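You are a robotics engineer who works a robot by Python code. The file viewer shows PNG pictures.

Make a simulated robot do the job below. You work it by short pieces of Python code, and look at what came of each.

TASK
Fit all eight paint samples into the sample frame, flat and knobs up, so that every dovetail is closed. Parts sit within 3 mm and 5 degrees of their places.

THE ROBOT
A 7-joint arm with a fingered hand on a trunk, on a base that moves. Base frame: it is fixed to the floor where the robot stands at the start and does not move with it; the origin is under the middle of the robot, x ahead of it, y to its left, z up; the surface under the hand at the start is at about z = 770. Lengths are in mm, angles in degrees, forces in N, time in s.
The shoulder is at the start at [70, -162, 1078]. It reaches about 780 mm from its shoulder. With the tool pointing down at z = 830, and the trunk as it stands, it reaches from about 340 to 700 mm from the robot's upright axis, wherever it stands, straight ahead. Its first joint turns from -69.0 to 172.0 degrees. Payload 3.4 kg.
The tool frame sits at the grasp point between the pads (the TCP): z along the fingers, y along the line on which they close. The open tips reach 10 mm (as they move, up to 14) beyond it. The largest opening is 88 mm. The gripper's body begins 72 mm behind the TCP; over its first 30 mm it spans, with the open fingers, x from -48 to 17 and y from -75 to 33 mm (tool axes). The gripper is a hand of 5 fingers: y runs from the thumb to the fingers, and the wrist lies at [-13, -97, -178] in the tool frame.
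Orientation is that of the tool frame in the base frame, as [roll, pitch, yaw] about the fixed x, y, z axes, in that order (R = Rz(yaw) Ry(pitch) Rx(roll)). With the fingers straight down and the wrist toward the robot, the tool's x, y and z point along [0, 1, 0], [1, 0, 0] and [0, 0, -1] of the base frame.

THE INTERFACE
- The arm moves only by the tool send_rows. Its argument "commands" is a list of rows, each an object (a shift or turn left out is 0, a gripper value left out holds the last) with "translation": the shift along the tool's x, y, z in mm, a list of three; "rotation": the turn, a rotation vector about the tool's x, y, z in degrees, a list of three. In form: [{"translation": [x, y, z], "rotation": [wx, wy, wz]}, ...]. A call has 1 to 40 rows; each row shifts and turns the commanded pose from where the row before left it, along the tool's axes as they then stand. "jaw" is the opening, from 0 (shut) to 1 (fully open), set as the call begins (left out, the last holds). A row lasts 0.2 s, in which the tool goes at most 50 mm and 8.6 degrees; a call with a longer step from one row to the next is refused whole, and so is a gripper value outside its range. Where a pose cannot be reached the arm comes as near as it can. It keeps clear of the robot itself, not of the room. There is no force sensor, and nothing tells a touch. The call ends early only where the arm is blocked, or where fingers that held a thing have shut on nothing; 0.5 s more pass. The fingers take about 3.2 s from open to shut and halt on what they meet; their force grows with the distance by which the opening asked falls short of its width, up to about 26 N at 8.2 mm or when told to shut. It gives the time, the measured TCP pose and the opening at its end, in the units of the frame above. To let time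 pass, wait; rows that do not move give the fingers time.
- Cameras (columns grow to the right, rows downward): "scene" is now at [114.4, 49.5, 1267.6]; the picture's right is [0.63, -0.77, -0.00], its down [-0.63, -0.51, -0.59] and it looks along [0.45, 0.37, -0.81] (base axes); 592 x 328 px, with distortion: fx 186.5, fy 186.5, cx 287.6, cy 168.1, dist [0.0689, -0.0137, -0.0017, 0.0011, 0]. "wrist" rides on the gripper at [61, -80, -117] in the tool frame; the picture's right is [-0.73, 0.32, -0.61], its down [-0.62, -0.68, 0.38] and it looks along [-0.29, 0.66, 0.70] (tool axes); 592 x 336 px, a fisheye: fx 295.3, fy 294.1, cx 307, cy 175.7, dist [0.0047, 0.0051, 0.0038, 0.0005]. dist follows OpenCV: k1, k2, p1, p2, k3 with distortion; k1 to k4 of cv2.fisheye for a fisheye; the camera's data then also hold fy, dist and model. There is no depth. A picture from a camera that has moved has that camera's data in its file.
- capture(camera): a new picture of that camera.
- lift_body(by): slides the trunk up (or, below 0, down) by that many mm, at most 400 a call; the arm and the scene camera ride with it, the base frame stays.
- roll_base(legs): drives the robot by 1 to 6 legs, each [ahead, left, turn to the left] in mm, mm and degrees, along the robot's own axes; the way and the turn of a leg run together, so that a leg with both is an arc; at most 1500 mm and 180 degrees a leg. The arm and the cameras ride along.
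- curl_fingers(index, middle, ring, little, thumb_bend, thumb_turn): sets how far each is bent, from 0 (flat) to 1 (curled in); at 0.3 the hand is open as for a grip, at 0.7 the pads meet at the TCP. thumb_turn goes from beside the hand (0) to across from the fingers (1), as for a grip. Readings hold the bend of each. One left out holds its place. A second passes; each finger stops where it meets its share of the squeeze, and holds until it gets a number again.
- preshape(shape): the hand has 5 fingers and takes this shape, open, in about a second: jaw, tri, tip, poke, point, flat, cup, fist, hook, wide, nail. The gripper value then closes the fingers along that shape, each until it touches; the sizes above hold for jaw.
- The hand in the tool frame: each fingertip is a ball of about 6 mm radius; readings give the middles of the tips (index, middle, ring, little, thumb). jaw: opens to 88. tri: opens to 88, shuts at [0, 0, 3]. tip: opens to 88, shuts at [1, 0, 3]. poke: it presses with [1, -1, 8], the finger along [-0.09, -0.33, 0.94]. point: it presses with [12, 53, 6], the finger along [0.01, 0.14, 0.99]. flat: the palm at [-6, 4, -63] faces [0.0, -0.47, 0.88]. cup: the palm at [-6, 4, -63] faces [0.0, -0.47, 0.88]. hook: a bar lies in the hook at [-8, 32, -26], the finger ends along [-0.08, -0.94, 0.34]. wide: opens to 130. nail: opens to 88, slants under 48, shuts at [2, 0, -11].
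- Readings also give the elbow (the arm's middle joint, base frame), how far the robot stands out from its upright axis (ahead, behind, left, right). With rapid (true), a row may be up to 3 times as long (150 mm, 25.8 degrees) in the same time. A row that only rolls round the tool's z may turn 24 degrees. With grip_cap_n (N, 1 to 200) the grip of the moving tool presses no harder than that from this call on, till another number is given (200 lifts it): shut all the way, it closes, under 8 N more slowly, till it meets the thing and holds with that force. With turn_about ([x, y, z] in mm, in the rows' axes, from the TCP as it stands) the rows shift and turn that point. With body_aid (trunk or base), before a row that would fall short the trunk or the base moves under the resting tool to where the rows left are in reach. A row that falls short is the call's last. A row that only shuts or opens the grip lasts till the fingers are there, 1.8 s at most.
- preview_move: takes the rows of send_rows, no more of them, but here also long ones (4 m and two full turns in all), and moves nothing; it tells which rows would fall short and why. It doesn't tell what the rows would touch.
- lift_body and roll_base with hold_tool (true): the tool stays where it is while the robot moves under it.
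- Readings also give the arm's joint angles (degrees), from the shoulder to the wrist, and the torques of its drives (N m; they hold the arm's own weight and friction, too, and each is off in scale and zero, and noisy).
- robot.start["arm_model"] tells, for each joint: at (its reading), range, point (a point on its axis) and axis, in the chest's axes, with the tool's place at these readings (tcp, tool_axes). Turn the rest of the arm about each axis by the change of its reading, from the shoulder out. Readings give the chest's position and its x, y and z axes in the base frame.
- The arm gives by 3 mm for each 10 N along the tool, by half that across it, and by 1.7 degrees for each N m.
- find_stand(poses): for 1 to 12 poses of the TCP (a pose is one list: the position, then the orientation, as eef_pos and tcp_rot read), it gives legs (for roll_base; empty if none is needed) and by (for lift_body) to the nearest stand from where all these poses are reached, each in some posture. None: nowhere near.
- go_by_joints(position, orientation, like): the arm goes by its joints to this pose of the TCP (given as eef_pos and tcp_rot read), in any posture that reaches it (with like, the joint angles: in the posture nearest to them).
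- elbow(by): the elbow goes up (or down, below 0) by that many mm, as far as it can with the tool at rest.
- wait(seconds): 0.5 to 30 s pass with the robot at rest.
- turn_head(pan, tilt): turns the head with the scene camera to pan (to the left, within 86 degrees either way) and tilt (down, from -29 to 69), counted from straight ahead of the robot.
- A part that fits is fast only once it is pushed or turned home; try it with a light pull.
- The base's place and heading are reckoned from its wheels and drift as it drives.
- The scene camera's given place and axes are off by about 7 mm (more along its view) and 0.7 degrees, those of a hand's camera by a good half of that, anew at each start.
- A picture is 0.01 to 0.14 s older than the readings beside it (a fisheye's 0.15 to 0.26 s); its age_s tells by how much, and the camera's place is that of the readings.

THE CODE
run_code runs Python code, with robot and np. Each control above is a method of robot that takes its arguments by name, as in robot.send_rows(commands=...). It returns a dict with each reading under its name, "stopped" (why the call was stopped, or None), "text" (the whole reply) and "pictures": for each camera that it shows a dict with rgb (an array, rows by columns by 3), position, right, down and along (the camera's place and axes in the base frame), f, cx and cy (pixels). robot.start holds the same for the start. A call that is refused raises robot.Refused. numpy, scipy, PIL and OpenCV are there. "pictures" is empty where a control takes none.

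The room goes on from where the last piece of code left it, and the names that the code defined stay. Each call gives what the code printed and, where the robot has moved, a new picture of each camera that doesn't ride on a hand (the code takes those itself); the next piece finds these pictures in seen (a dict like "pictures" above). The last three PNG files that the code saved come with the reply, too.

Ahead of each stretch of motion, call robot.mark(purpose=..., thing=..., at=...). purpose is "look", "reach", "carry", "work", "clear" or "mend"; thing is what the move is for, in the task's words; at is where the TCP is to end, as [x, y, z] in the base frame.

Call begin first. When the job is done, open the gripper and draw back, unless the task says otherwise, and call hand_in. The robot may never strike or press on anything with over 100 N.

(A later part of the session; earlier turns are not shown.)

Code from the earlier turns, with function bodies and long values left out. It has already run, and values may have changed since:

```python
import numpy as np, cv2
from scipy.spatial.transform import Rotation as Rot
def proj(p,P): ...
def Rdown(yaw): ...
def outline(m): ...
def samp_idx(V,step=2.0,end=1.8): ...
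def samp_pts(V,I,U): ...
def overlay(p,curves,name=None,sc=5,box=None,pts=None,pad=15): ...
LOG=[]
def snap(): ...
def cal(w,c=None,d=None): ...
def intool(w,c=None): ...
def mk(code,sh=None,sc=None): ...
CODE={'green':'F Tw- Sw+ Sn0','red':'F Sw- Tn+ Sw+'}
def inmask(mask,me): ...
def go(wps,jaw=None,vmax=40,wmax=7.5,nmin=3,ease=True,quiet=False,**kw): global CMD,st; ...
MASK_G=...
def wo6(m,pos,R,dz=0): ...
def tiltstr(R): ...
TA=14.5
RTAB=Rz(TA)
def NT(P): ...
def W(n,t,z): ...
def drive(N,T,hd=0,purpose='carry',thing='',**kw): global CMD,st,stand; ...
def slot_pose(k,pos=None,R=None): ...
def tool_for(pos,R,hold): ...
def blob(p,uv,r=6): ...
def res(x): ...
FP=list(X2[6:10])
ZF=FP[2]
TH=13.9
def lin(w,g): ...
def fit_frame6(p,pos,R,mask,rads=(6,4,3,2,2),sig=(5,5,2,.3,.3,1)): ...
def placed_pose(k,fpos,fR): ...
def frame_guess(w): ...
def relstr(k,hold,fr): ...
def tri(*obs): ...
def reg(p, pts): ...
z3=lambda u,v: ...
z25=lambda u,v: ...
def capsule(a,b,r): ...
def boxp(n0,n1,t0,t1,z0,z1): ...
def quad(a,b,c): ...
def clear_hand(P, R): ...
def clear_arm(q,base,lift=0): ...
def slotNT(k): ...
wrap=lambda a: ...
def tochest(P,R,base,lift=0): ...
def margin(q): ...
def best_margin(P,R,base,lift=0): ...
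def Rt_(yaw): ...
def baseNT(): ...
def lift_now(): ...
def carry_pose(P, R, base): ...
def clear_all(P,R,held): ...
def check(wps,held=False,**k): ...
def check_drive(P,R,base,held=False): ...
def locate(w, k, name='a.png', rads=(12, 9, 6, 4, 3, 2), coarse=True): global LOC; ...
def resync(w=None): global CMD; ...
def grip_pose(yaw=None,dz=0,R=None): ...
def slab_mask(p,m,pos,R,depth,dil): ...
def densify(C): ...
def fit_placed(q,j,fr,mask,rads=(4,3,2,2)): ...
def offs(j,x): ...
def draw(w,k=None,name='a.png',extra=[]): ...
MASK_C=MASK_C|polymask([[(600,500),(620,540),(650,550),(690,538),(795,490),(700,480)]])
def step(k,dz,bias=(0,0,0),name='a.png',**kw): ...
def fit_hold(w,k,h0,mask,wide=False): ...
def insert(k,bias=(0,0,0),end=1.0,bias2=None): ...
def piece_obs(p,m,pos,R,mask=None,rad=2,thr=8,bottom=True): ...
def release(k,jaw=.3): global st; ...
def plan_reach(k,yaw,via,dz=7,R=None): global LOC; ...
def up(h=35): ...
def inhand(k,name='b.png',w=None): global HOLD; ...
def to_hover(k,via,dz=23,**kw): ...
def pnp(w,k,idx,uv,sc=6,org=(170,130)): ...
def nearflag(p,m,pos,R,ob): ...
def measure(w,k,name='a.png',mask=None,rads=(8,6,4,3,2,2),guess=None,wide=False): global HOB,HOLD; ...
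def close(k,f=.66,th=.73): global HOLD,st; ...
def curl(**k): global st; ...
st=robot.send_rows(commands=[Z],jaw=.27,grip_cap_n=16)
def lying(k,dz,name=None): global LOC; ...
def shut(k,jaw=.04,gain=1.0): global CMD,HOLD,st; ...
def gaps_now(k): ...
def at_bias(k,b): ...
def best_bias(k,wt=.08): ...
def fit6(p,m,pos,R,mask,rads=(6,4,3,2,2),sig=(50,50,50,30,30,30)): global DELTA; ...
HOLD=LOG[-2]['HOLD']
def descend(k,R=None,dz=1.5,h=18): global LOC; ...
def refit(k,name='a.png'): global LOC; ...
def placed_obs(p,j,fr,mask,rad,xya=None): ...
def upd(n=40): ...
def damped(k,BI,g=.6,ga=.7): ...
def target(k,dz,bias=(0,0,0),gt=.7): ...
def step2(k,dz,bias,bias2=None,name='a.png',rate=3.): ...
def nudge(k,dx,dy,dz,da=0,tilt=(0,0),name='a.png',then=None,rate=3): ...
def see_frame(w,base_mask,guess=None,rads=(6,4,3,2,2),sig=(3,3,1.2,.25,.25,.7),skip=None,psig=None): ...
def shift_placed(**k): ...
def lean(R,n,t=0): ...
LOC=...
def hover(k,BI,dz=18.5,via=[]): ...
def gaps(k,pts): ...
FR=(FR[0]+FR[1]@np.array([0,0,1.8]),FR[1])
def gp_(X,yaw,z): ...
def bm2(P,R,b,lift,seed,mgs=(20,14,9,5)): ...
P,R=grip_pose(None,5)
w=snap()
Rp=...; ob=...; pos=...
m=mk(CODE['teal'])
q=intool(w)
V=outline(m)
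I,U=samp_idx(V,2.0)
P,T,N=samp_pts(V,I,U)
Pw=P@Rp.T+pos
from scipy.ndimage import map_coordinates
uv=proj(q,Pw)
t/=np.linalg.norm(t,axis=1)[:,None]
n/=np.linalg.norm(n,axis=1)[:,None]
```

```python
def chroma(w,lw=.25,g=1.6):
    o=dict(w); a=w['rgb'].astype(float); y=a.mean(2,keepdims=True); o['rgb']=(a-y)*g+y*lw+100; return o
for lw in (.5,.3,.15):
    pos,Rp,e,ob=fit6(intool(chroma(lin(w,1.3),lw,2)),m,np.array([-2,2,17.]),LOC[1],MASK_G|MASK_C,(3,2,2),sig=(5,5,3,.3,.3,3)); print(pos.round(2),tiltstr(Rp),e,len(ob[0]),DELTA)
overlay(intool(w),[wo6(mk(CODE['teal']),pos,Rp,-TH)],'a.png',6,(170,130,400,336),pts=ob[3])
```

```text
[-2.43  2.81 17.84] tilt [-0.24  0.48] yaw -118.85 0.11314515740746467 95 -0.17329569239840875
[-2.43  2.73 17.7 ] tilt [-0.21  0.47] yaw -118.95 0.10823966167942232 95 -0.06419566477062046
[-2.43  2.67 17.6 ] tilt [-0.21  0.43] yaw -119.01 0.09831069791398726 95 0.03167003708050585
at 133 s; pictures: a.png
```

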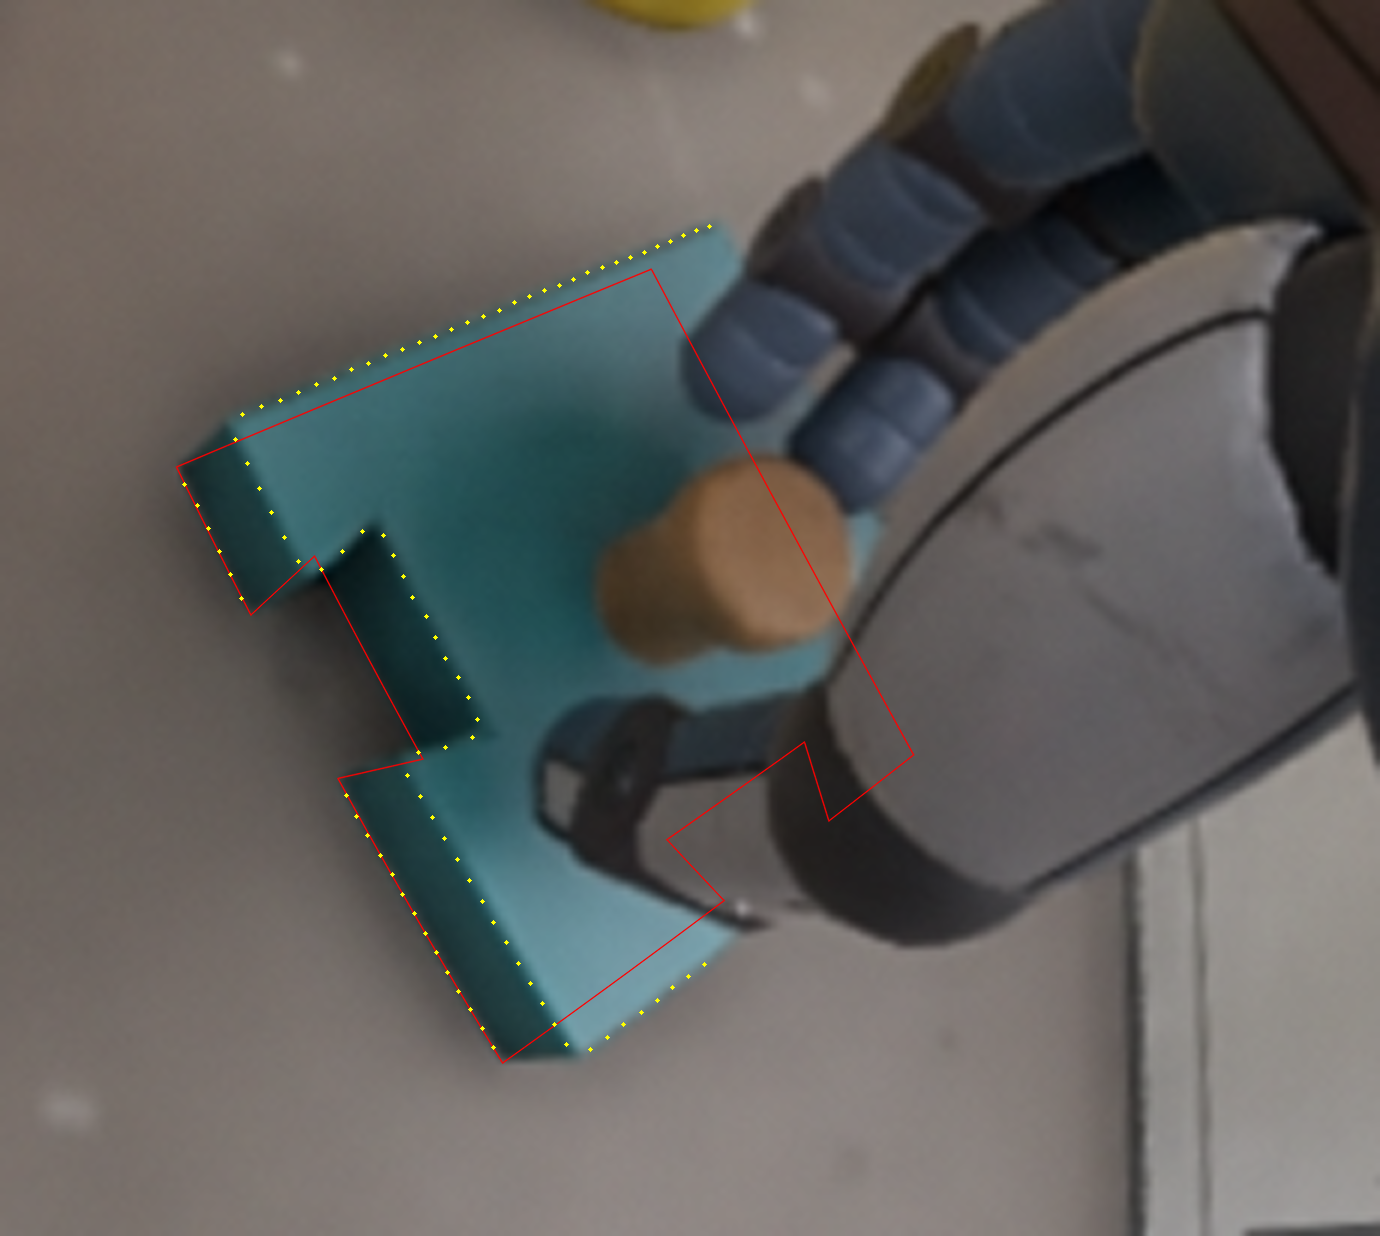

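```python
LOC=(np.array([-2.1,2.67,17.5]),Rp)
shut('teal')
w=LOG[-1]; r=fit6(intool(chroma(lin(w,1.3),.2,2)),m,*HOLD,MASK_C,(3,2,2),sig=(5,5,3,3,3,3)); print(r[0].round(2),tiltstr(r[1]),r[2],DELTA)
```

```text
134.6 None 9.0 [0.66, 0.68, 0.7, 0.7, 0.66, 1.0] [[4.6, 11.6, 3.1], [-8.9, 7.5, 3.1], [1.8, -8.3, 0.7]]
hold [-0.7   2.87 12.48] tilt [-1.03  2.91] yaw -121.77 0.15 105
[-0.11  2.2  10.42] tilt [-1.13  1.48] yaw -121.49 0.09112935451118605 0.1810425677985527
at 135 s; pictures: scene, c.png
```

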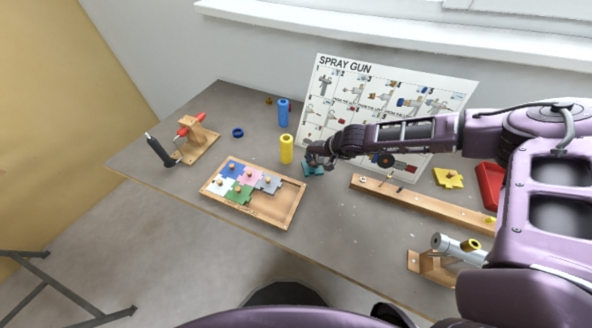

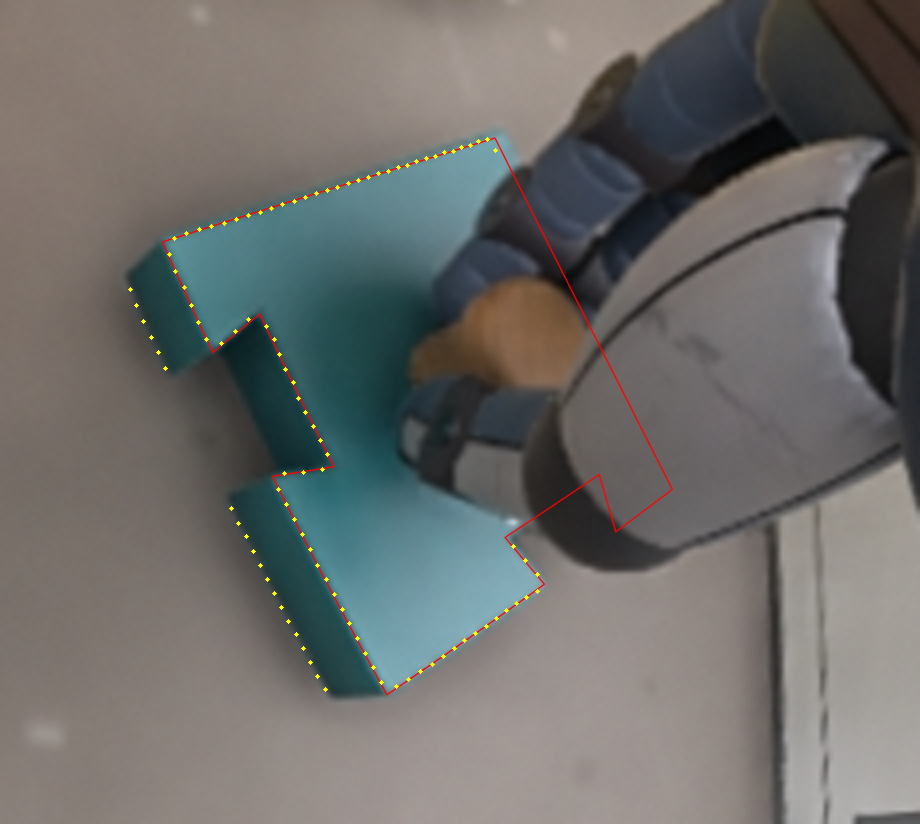

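```python
HOLD=(r[0],r[1])
B=(105,680,-22)
Pt,Rt=tool_for(*slot_pose('teal'),HOLD); print(NT(Pt),Rot.from_matrix(RTAB.T@Rt).as_euler('xyz',degrees=True))
for B in [(105,680,-22),(130,640,-20),(85,730,-25),(120,700,-30)]:
    print(B,tochest(NT(Pt),RTAB.T@Rt,B)[0].round(0),bm2(NT(Pt),RTAB.T@Rt,B,0,[100,10,-120,87,-107,70,-55],(12,11,10,9,8,7,6,5)))
B=(110,690,-25)
Pc,Rc=carry_pose([535,485,875],Rdown(34),B); print(NT(Pc))
wps=[up(45),(W(640,460,875),Rt_(135)),(Pc,Rc)]
print(check(wps,True)); check_drive(Pc,Rc,B,True)
```

```text
[569.4823098  491.25370353 802.24335473] [178.5234069    1.1284249   33.42279308]
(105, 680, -22) [ 501.   -1. -276.] (11, array([ 108.84168867,   -0.70445361, -135.12682665,   99.21204354, -107.11588733,   70.        ,  -41.49420266]))
(130, 640, -20) [ 464.   11. -276.] (10, array([ 111.52400476,   -4.99811333, -135.78631691,  105.18056161, -103.96113884,   70.85956473,  -32.54902301]))
(85, 730, -25) [ 540.  -12. -276.] (12, array([ 105.22739986,    3.47398187, -132.63892114,   92.1475186 , -110.74434666,   69.        ,  -52.00066211]))
(120, 700, -30) [ 494.   44. -276.] (12, array([ 108.21028049,   -5.4667757 , -132.97879193,   97.40622844, -108.49389769,   69.        ,  -44.84080276]))
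[625.23315589 508.4507203  875.        ]
clear 33po 34yr 33yr 34yr 41yr 46yr 46yr 44yr 41yr 36yr 31yr 24yr 18yr 16yr
every row is in reach
(True, np.float64(16.146800285748174))
drive clear (np.float64(8.731744187246587), 'yroll*')
at 135 s; pictures: scene
```

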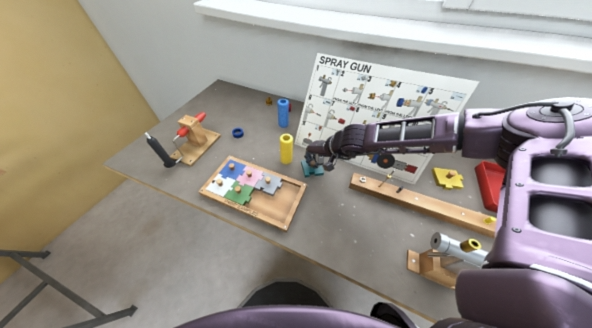

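```python
B=(105,705,-27)
Pc,Rc=carry_pose([480,478,880],Rdown(36),B); print(NT(Pc))
wps=[up(45),(W(630,455,875),Rt_(130)),(Pc,Rc)]
print(check(wps,True)); check_drive(Pc,Rc,B,True); print(best_margin([480,478,880],Rdown(36),B))
```

```text
[604.69442922 470.43795859 880.        ]
clear 32po 34yr 33yr 34yr 40yr 50yr 55yr 56yr 57yr 58yr 58yr 57yr 55yr 54yr
every row is in reach
(True, np.float64(32.92499324141812))
drive clear (np.float64(51.07719557295147), 'yroll*')
(10, array([ 124.2690145 ,    9.92694865, -131.4268735 ,  124.18178227, -107.10896148,   70.25445827,  -39.77375111]))
at 135 s; pictures: scene
```

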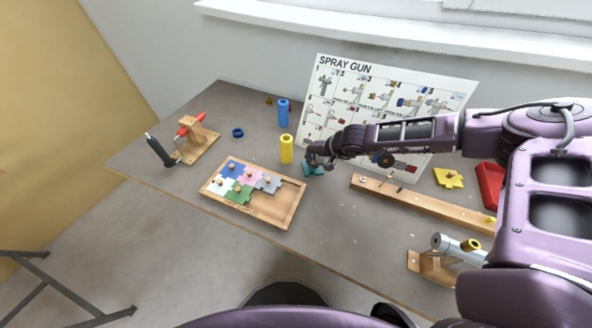

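```python
robot.mark(purpose='carry',thing='teal paint sample',at=W(573,494,803).round(0).tolist())
go(wps)
drive(*B,purpose=None); w=snap(); resync()
X=W(538,591,0); FP=[X[0],X[1],ZF,TA+1.5]
d,a=measure(w,'teal',wide=True,rads=(12,9,6,4,3,2,2))
```

```text
{'stopped': None, 't': 137.9, 'eef_pos': [468.9, 606.2, 880.9], 'tcp_rot': [179.9, 0.1, 102.3], 'finger_gap': 6.8, 'joint angles': [119.6, 12.8, -126.0, 123.9, -108.6, 77.1, -41.7], 'robot x, y, heading': [109.5, 354.1, 39.4], 'chest position': [112.1, 353.7, 1078.5]}
  read-cmd [ 1.3 -0.7  0.9] [-0.08 -0.12 -0.1 ]
{'stopped': None, 't': 141.1, 'eef_pos': [345.2, 594.1, 880.1], 'tcp_rot': [-179.9, 0.0, 50.8], 'finger_gap': 6.9, 'joint angles': [119.4, 13.0, -125.9, 123.9, -108.7, 77.0, -41.8], 'robot x, y, heading': [-71.9, 717.3, -12.3], 'chest position': [-73.4, 717.8, 1077.8]}
  NT [110.  712.5   0. ] -26.8 read-cmd [-3.2  1.2  0.1]
 frame n 34 89 e 0.18 dx [ 4.6 -7.8  0.3 -0.1  0.1 -1.2 -0.1] sd [0.13 0.12 0.26 0.14 0.16 0.08] NT [537.1 600.  788.3]
    green [-0.46 -0.95  0.29] was [-0.3  -0.95  0.3 ] 44
    pink [-0.85  0.17  0.56] was [-1.05 -0.17  0.47] 50
    grey [-0.01  0.27  0.59] was [-0.3   0.55  0.45] 93
hold [ 0.22  1.25 10.25] tilt [0.35 2.72] yaw -118.03 0.11 105 dl -0.08 | OFF [-89.28 -10.93  76.52] rot [2.2  1.86 5.55]
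at 141 s; pictures: scene, a.png, b.png
```

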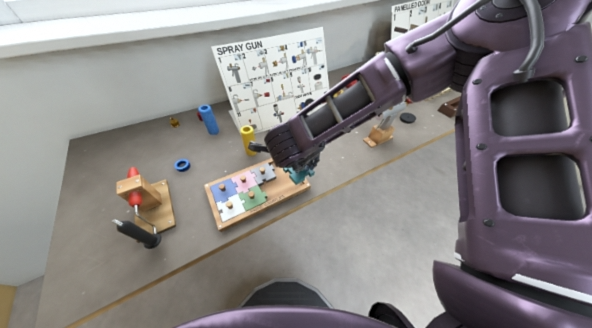

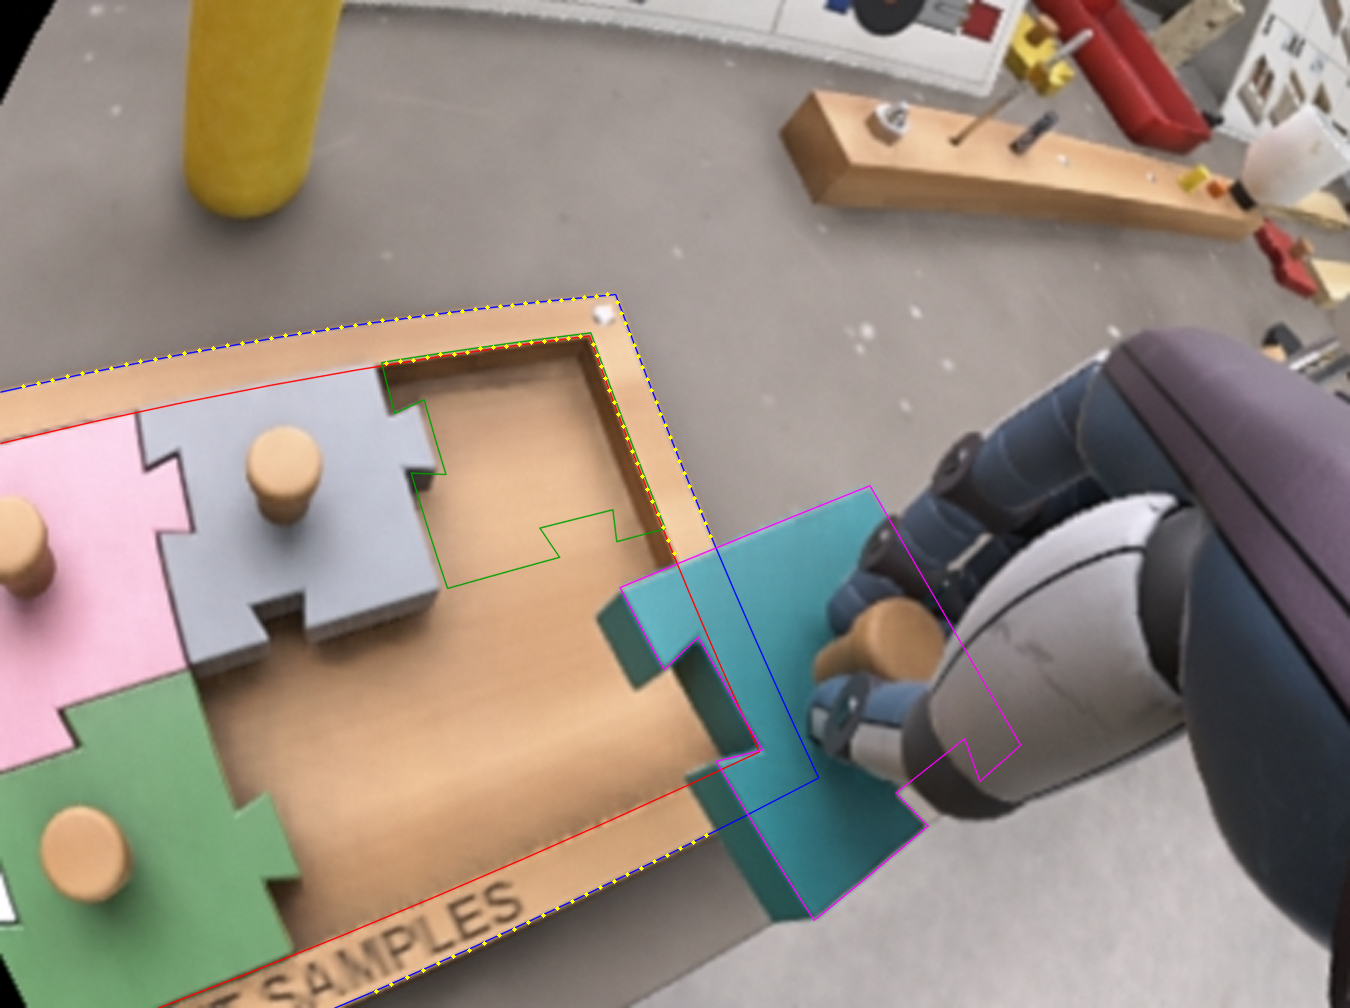

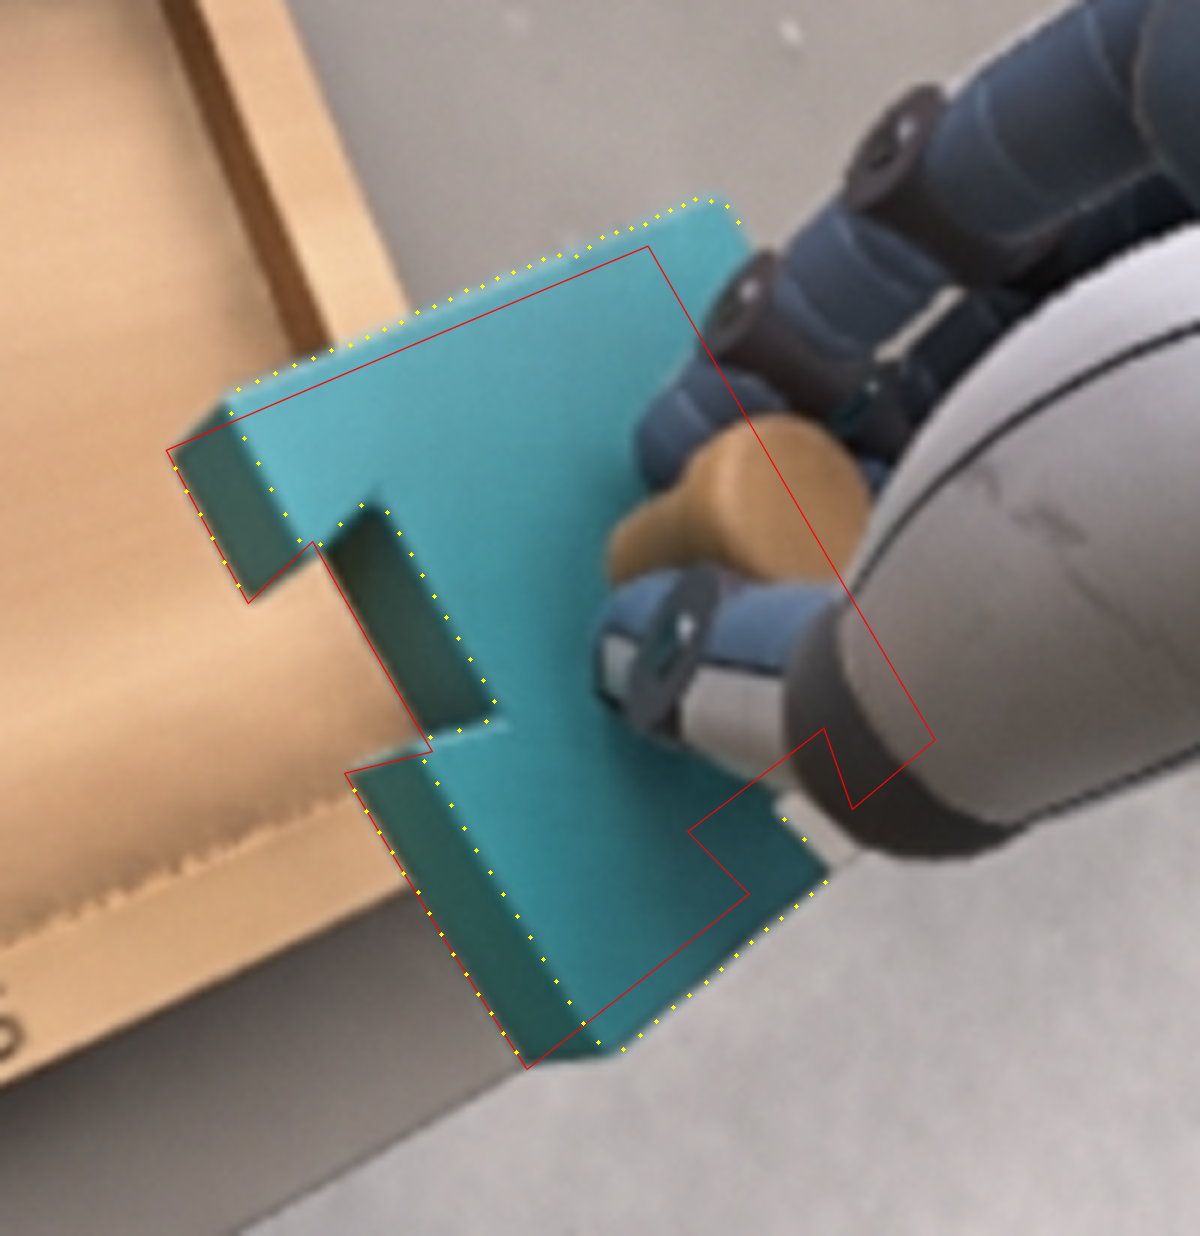

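```python
upd(); BI=best_bias('teal',.03)
print(check([target('teal',40,BI,1),target('teal',18.5,BI,1)],True))
d,a=hover('teal',BI,19)
```

```text
bias [ 0.04  0.5  -0.  ] {'wall': 0.86, 'grey': 0.86}
clear 137yr 102yr 75yr 72yr 72yr
every row is in reach
(True, np.float64(72.06702615145635))
{'stopped': None, 't': 143.0, 'eef_pos': [427.0, 633.5, 821.8], 'tcp_rot': [177.3, -0.4, 45.4], 'finger_gap': 7.1, 'joint angles': [108.1, -1.3, -129.6, 97.2, -108.6, 74.2, -44.2], 'robot x, y, heading': [-72.0, 717.4, -12.3], 'chest position': [-73.2, 718.3, 1077.4]}
  read-cmd [-0.7  1.2 -0. ] [0.02 0.08 0.16]
 frame n 17 62 e 0.09 dx [-0.6  0.9  0.8  0.  -0.1 -0.  -0.2] sd [0.12 0.16 0.3  0.17 0.12 0.06] NT [536.9 599.2 787.6]
    pink [-1.08  0.19  0.48] was [-0.85  0.17  0.56] 37
    grey [-0.    0.36  0.68] was [-0.01  0.27  0.59] 68
hold [-0.23  0.86 10.14] tilt [0.75 2.7 ] yaw -121.91 0.14 98 dl -0.24 | OFF [-0.76  2.1  19.57] rot [-0.18  0.15 -3.86]
  gaps {'wall': -0.39, 'grey': -1.14} bottom z over neighbours 5.5..5.9
at 143 s; pictures: scene, a.png, b.png
```

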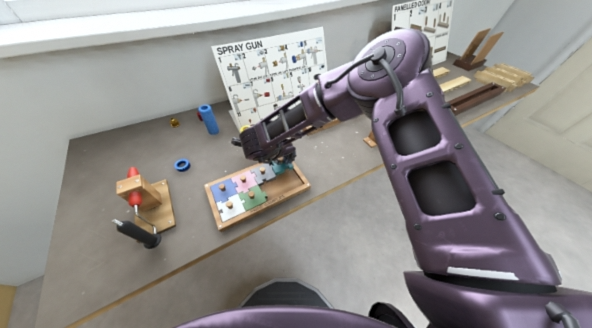

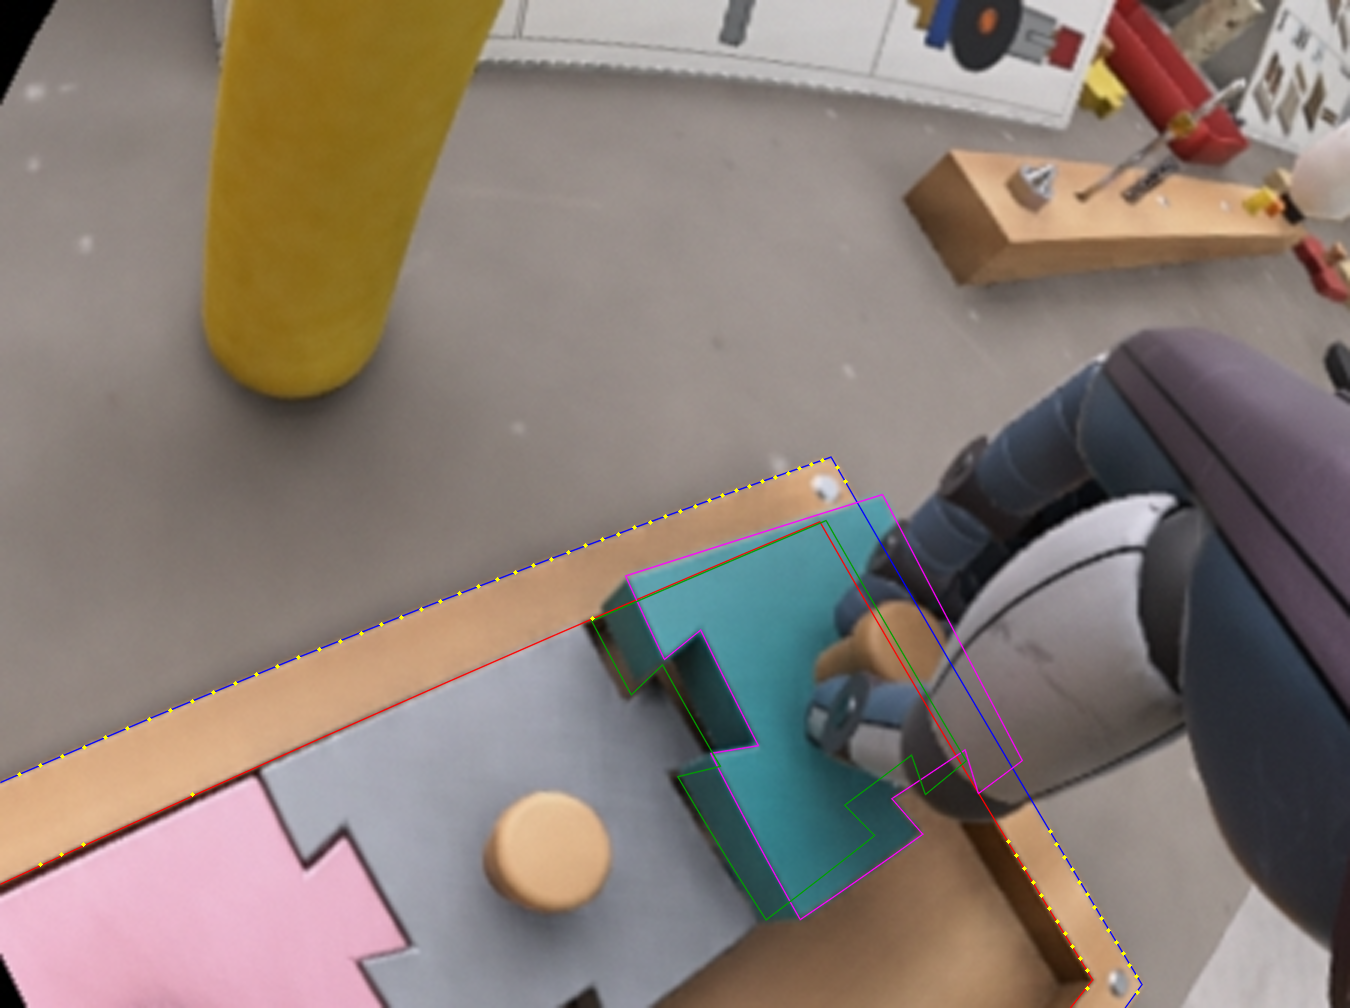

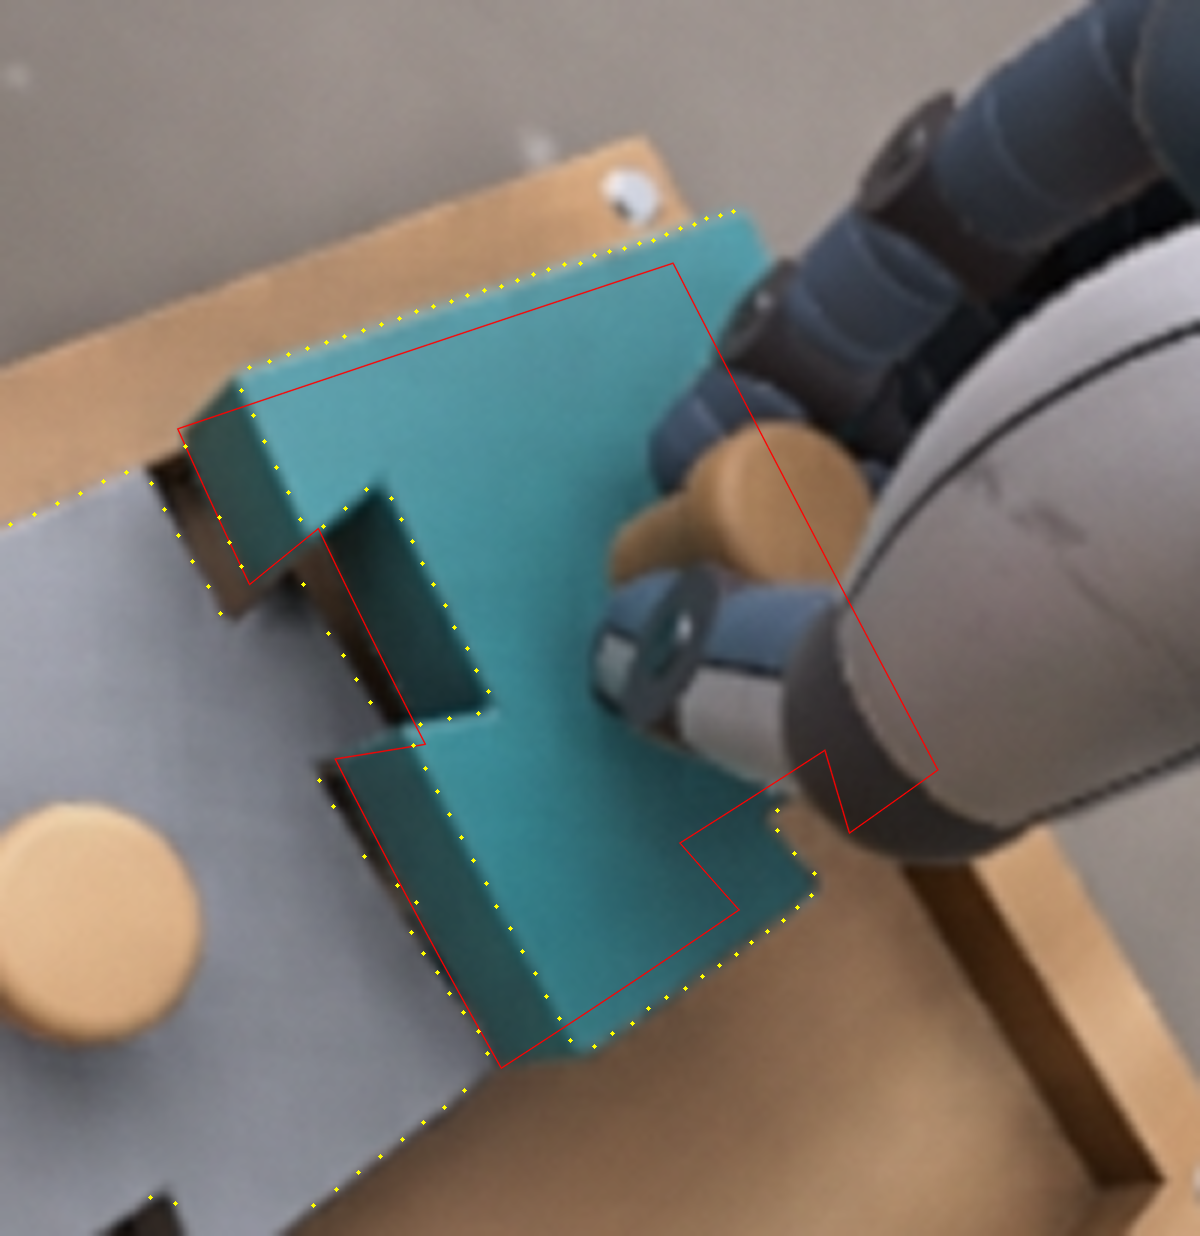

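```python
print(st['bend'],st['fingertips'])
for i in range(3):
    w=snap(); measure(w,'teal',name=None,guess=FR,rads=(4,3,2,2))
    r=fit6(intool(chroma(lin(w,1.3),.2,2)),m,*HOLD,MASK_C,(3,2,2),sig=(5,5,3,3,3,3)); print('  chroma',r[0].round(2),tiltstr(r[1]),r[2],DELTA)
for w_ in LOG:
    if 'HOLD' in w_: print(w_['k'],w_['HOLD'][0].round(1),tiltstr(w_['HOLD'][1]))
```

```text
[0.67, 0.69, 0.71, 0.71, 0.66, 1.0] [[4.2, 9.9, 2.9], [-9.7, 6.1, 3.0], [-22.8, 4.5, 0.3], [-36.1, 6.4, -10.2], [0.8, -9.3, 1.0]]
 frame n 17 62 e 0.09 dx [ 0.   0.   0.1 -0.  -0.   0.  -0.2] sd [0.12 0.15 0.31 0.17 0.13 0.06] NT [536.9 599.2 787.5]
    pink [-1.09  0.19  0.48] was [-0.85  0.17  0.56] 36
    grey [-0.02  0.34  0.67] was [-0.01  0.27  0.59] 68
hold [-0.22  0.84 10.16] tilt [0.7  2.75] yaw -121.91 0.14 98 dl -0.25 | OFF [-0.78  2.1  19.59] rot [-0.08  0.12 -3.86]
  chroma [-0.34  1.04 10.41] tilt [0.84 2.45] yaw -121.73 0.07159434878239515 -0.04495997775279661
 frame n 17 62 e 0.09 dx [ 0.  -0.   0.  -0.  -0.   0.  -0.2] sd [0.12 0.15 0.31 0.17 0.13 0.06] NT [536.9 599.2 787.5]
    pink [-1.09  0.18  0.48] was [-0.85  0.17  0.56] 36
    grey [-0.02  0.33  0.67] was [-0.01  0.27  0.59] 68
hold [-0.23  0.86 10.18] tilt [0.71 2.75] yaw -121.91 0.13 98 dl -0.25 | OFF [-0.78  2.08 19.59] rot [-0.08  0.11 -3.85]
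  chroma [-0.31  1.   10.42] tilt [0.79 2.52] yaw -121.73 0.08195579642489362 -0.09296469987270722
 frame n 17 62 e 0.08 dx [ 0.  -0.  -0.  -0.   0.   0.  -0.2] sd [0.12 0.15 0.31 0.17 0.13 0.06] NT [536.9 599.3 787.5]
    pink [-1.09  0.18  0.48] was [-0.85  0.17  0.56] 36
    grey [-0.02  0.33  0.67] was [-0.01  0.27  0.59] 68
hold [-0.22  0.84 10.17] tilt [0.69 2.79] yaw -121.92 0.15 98 dl -0.26 | OFF [-0.78  2.1  19.58] rot [-0.02  0.11 -3.86]
  chroma [-0.32  1.03 10.44] tilt [0.77 2.53] yaw -121.72 0.08205559376882618 -0.07821762828379675
white [-1.5  1.8 10.5] tilt [0.51 3.02] yaw 38.73
white [-1.3  2.  10.9] tilt [-0.54  2.72] yaw 39.70
white [-1.3  2.1 10.7] tilt [0.37 2.5 ] yaw 39.37
white [-1.9  1.8 10.8] tilt [0.74 2.66] yaw 38.95
white [-2.5  1.  11. ] tilt [0.59 2.4 ] yaw 39.10
blue [-6.2  1.5 12.3] tilt [-6.68  4.3 ] yaw -95.63
blue [-6.2  1.5 12.3] tilt [-6.66  4.3 ] yaw -95.62
blue [-6.2  1.1 12.1] tilt [-6.5   2.69] yaw -95.07
blue [-6.6  0.4 11.2] tilt [-7.64 16.39] yaw -90.64
blue [-11.8 -15.   20.7] tilt [-8.43 26.03] yaw -90.63
blue [-1.6  4.1 20.4] tilt [-0.67  1.58] yaw -124.18
blue [-4.7  2.7 13.6] tilt [0.94 1.29] yaw -122.64
blue [-5.1  1.3 14.1] tilt [-0.08  2.2 ] yaw -124.78
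blue [ 3.2  3.4 12.3] tilt [-0.9   1.69] yaw -126.04
blue [ 0.8  2.2 12.5] tilt [-0.81  1.67] yaw -126.05
blue [-2.7  2.5 11.5] tilt [-0.73  1.75] yaw -127.12
blue [-3.4  2.2 11.1] tilt [-2.6   3.43] yaw -128.33
blue [-3.3  2.1 10.9] tilt [-1.81  2.49] yaw -128.36
blue [-3.3  2.2 11.1] tilt [-1.5   1.55] yaw -128.02
blue [-3.8  2.4 11.8] tilt [-0.64  2.08] yaw -127.77
blue [-3.9  2.1 12.7] tilt [-1.23  1.44] yaw -127.94
pink [-2.1  0.3 12.5] tilt [-1.29  3.03] yaw -120.35
pink [-1.8  0.  12.5] tilt [-1.13  2.69] yaw -122.71
pink [-2.1 -0.4 12.6] tilt [-1.91  2.48] yaw -121.81
pink [-2.  -0.5 12.4] tilt [-2.84  3.87] yaw -123.44
pink [-1.6 -0.4 12.8] tilt [-3.94  0.41] yaw -122.54
pink [-2.  -0.2 12.6] tilt [-2.58  1.7 ] yaw -122.21
pink [-2.2 -0.3 12.9] tilt [-1.54  1.64] yaw -121.84
pink [-2.6 -0.3 14.4] tilt [-2.66  2.47] yaw -121.97
grey [-2.2  1.2 10.7] tilt [-2.92  1.48] yaw -27.39
grey [-2.5  1.3 10.8] tilt [-1.95  0.74] yaw -27.20
grey [-2.5  1.3 10.9] tilt [-1.96  0.67] yaw -27.16
grey [-2.5  1.5 11.4] tilt [-1.27  1.08] yaw -26.89
grey [-2.2  1.4 11.3] tilt [-2.03  1.82] yaw -26.83
grey [-2.2  1.4 11.3] tilt [-2.01  1.8 ] yaw -26.84
grey [-2.1  0.4 11.2] tilt [-1.77  0.41] yaw -26.47
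teal [ 0.2  1.2 10.2] tilt [0.35 2.72] yaw -118.03
teal [-0.2  0.9 10.1] tilt [0.75 2.7 ] yaw -121.91
teal [-0.2  0.8 10.2] tilt [0.7  2.75] yaw -121.91
teal [-0.2  0.9 10.2] tilt [0.71 2.75] yaw -121.91
teal [-0.2  0.8 10.2] tilt [0.69 2.79] yaw -121.92
at 143 s; pictures: none, as the robot has not moved
```

```python
upd(); DPRI=(-.2,.1); BOTTOM=False; BI=best_bias('teal',.03)
d,a=step2('teal',15.6,damped('teal',BI,.85,.85))
```

```text
bias [ 0.07  0.54 -0.  ] {'wall': 0.83, 'grey': 0.83}
 frame n 18 60 e 0.10 dx [-0.6  0.2  0.3 -0.   0.  -0.5 -0.2] sd [0.13 0.16 0.31 0.17 0.13 0.07] NT [537.1 599.1 788.6]
    pink [-0.98  0.26  0.51] was [-0.85  0.17  0.56] 23
    grey [-0.1   0.43  0.6 ] was [-0.02  0.33  0.67] 65
hold [-0.45  0.95 10.31] tilt [0.57 2.57] yaw -120.53 0.09 86 dl -0.21 | OFF [-0.4   0.91 15.74] rot [-0.07 -0.01  0.23]
  gaps {'wall': 1.16, 'grey': 0.41} bottom z over neighbours 1.8..1.9
   143.8 [0.67, 0.69, 0.71, 0.71, 0.66, 1.0] [12.82, 1.46, 3.22, -2.37, -0.45, 0.37, -0.12] [0.6 0.5 0.1]
at 144 s; pictures: scene, a.png, b.png
```

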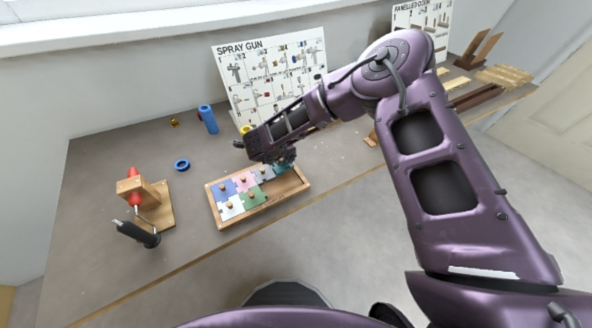

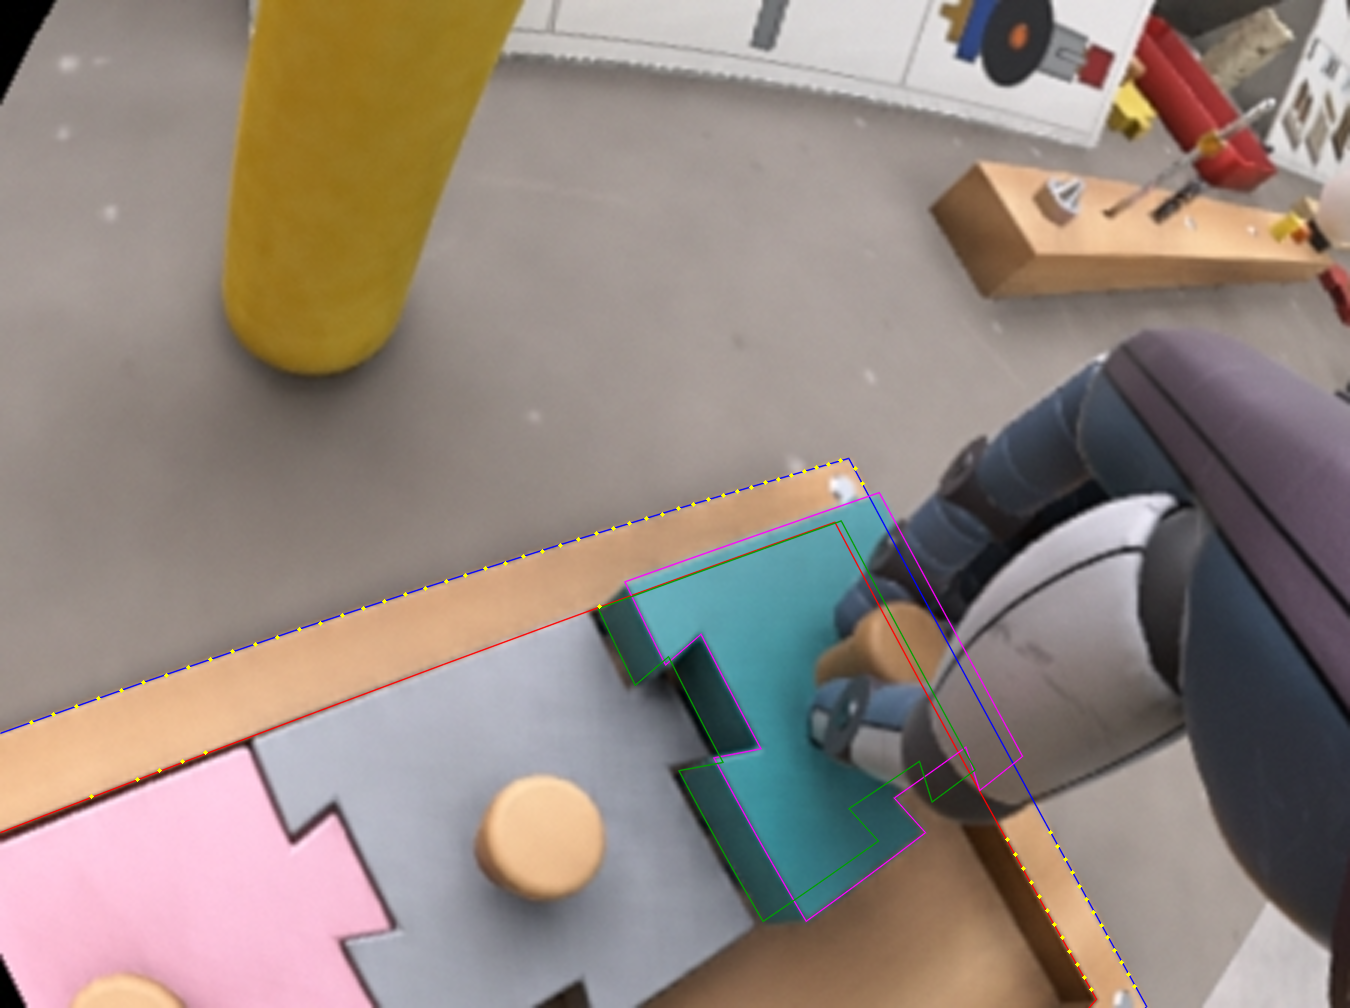

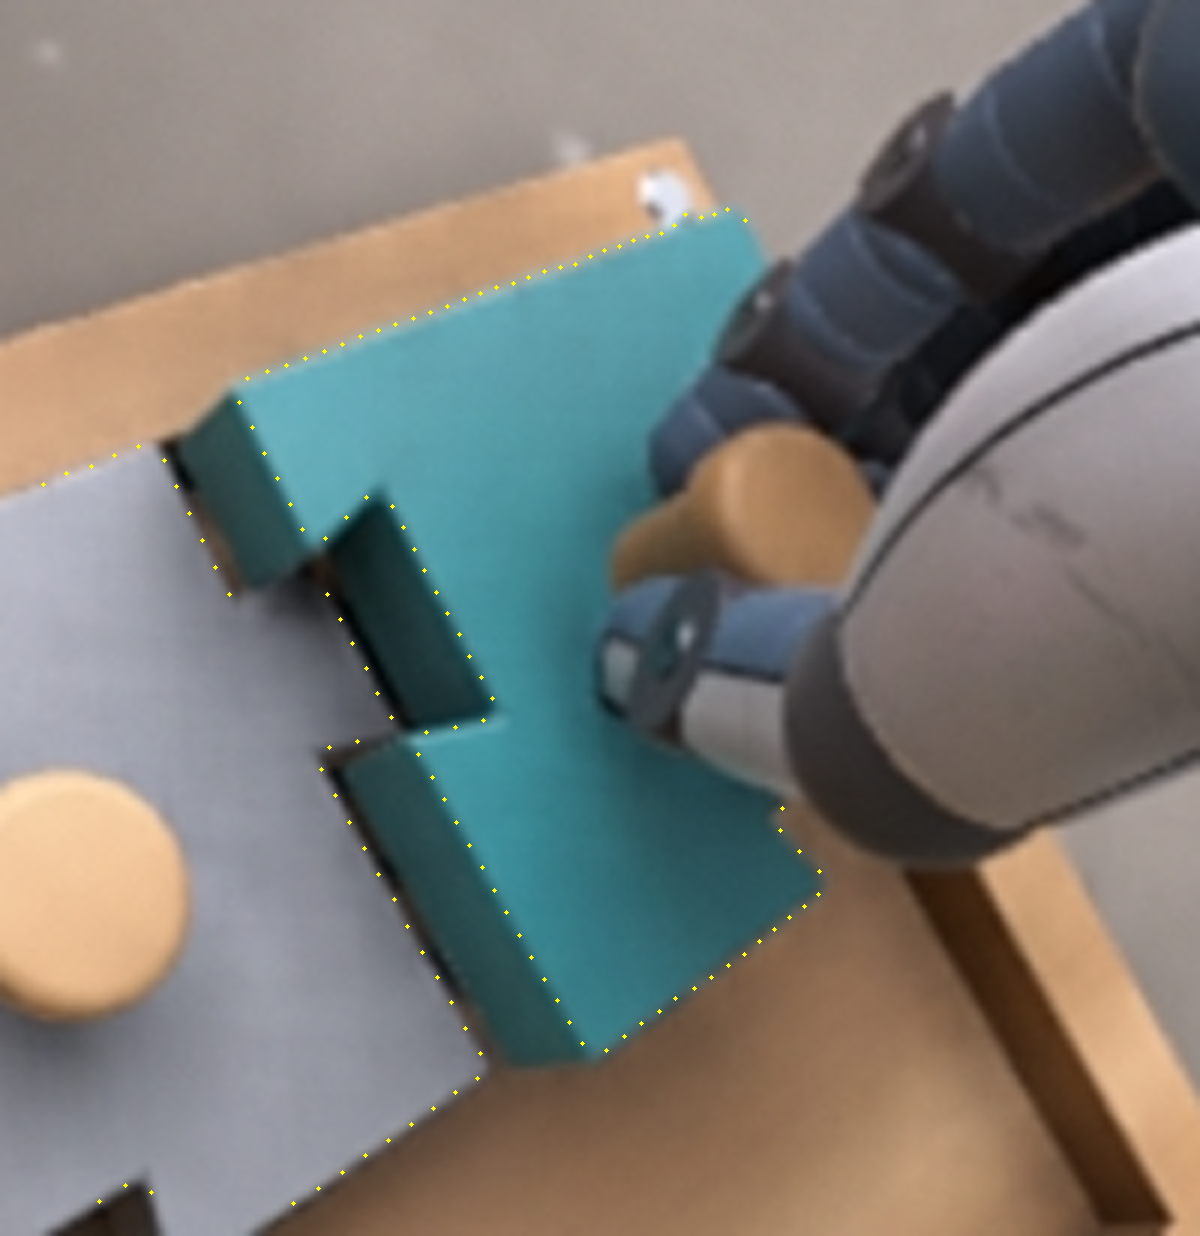

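```python
upd(); BI=best_bias('teal',.03)
d,a=step2('teal',10.5,damped('teal',BI,.6,.3))
```

```text
bias [ 0.01  0.61 -0.  ] {'wall': 0.89, 'grey': 0.89}
 frame n 17 60 e 0.10 dx [ 0.9 -0.5  2.4  0.1 -0.1  0.5 -0.3] sd [0.13 0.16 0.32 0.18 0.13 0.07] NT [536.7 599.3 787.9]
    pink [-0.95  0.31  0.48] was [-0.85  0.17  0.56] 23
    grey [-0.18  0.5   0.51] was [-0.1   0.43  0.6 ] 60
hold [-0.2   0.95  9.8 ] tilt [-2.25  2.53] yaw -116.98 0.12 85 dl -0.20 | OFF [-0.32  0.1  14.66] rot [ 1.16 -2.66  4.17]
  gaps {'wall': -1.65, 'grey': -0.83} bottom z over neighbours -1.3..2.9
   144.6 [0.67, 0.68, 0.71, 0.71, 0.66, 1.0] [8.43, 0.34, 1.82, -1.1, 0.24, -0.34, -0.13] [-0.4  0.2  3.9]
at 145 s; pictures: scene, a.png, b.png
```

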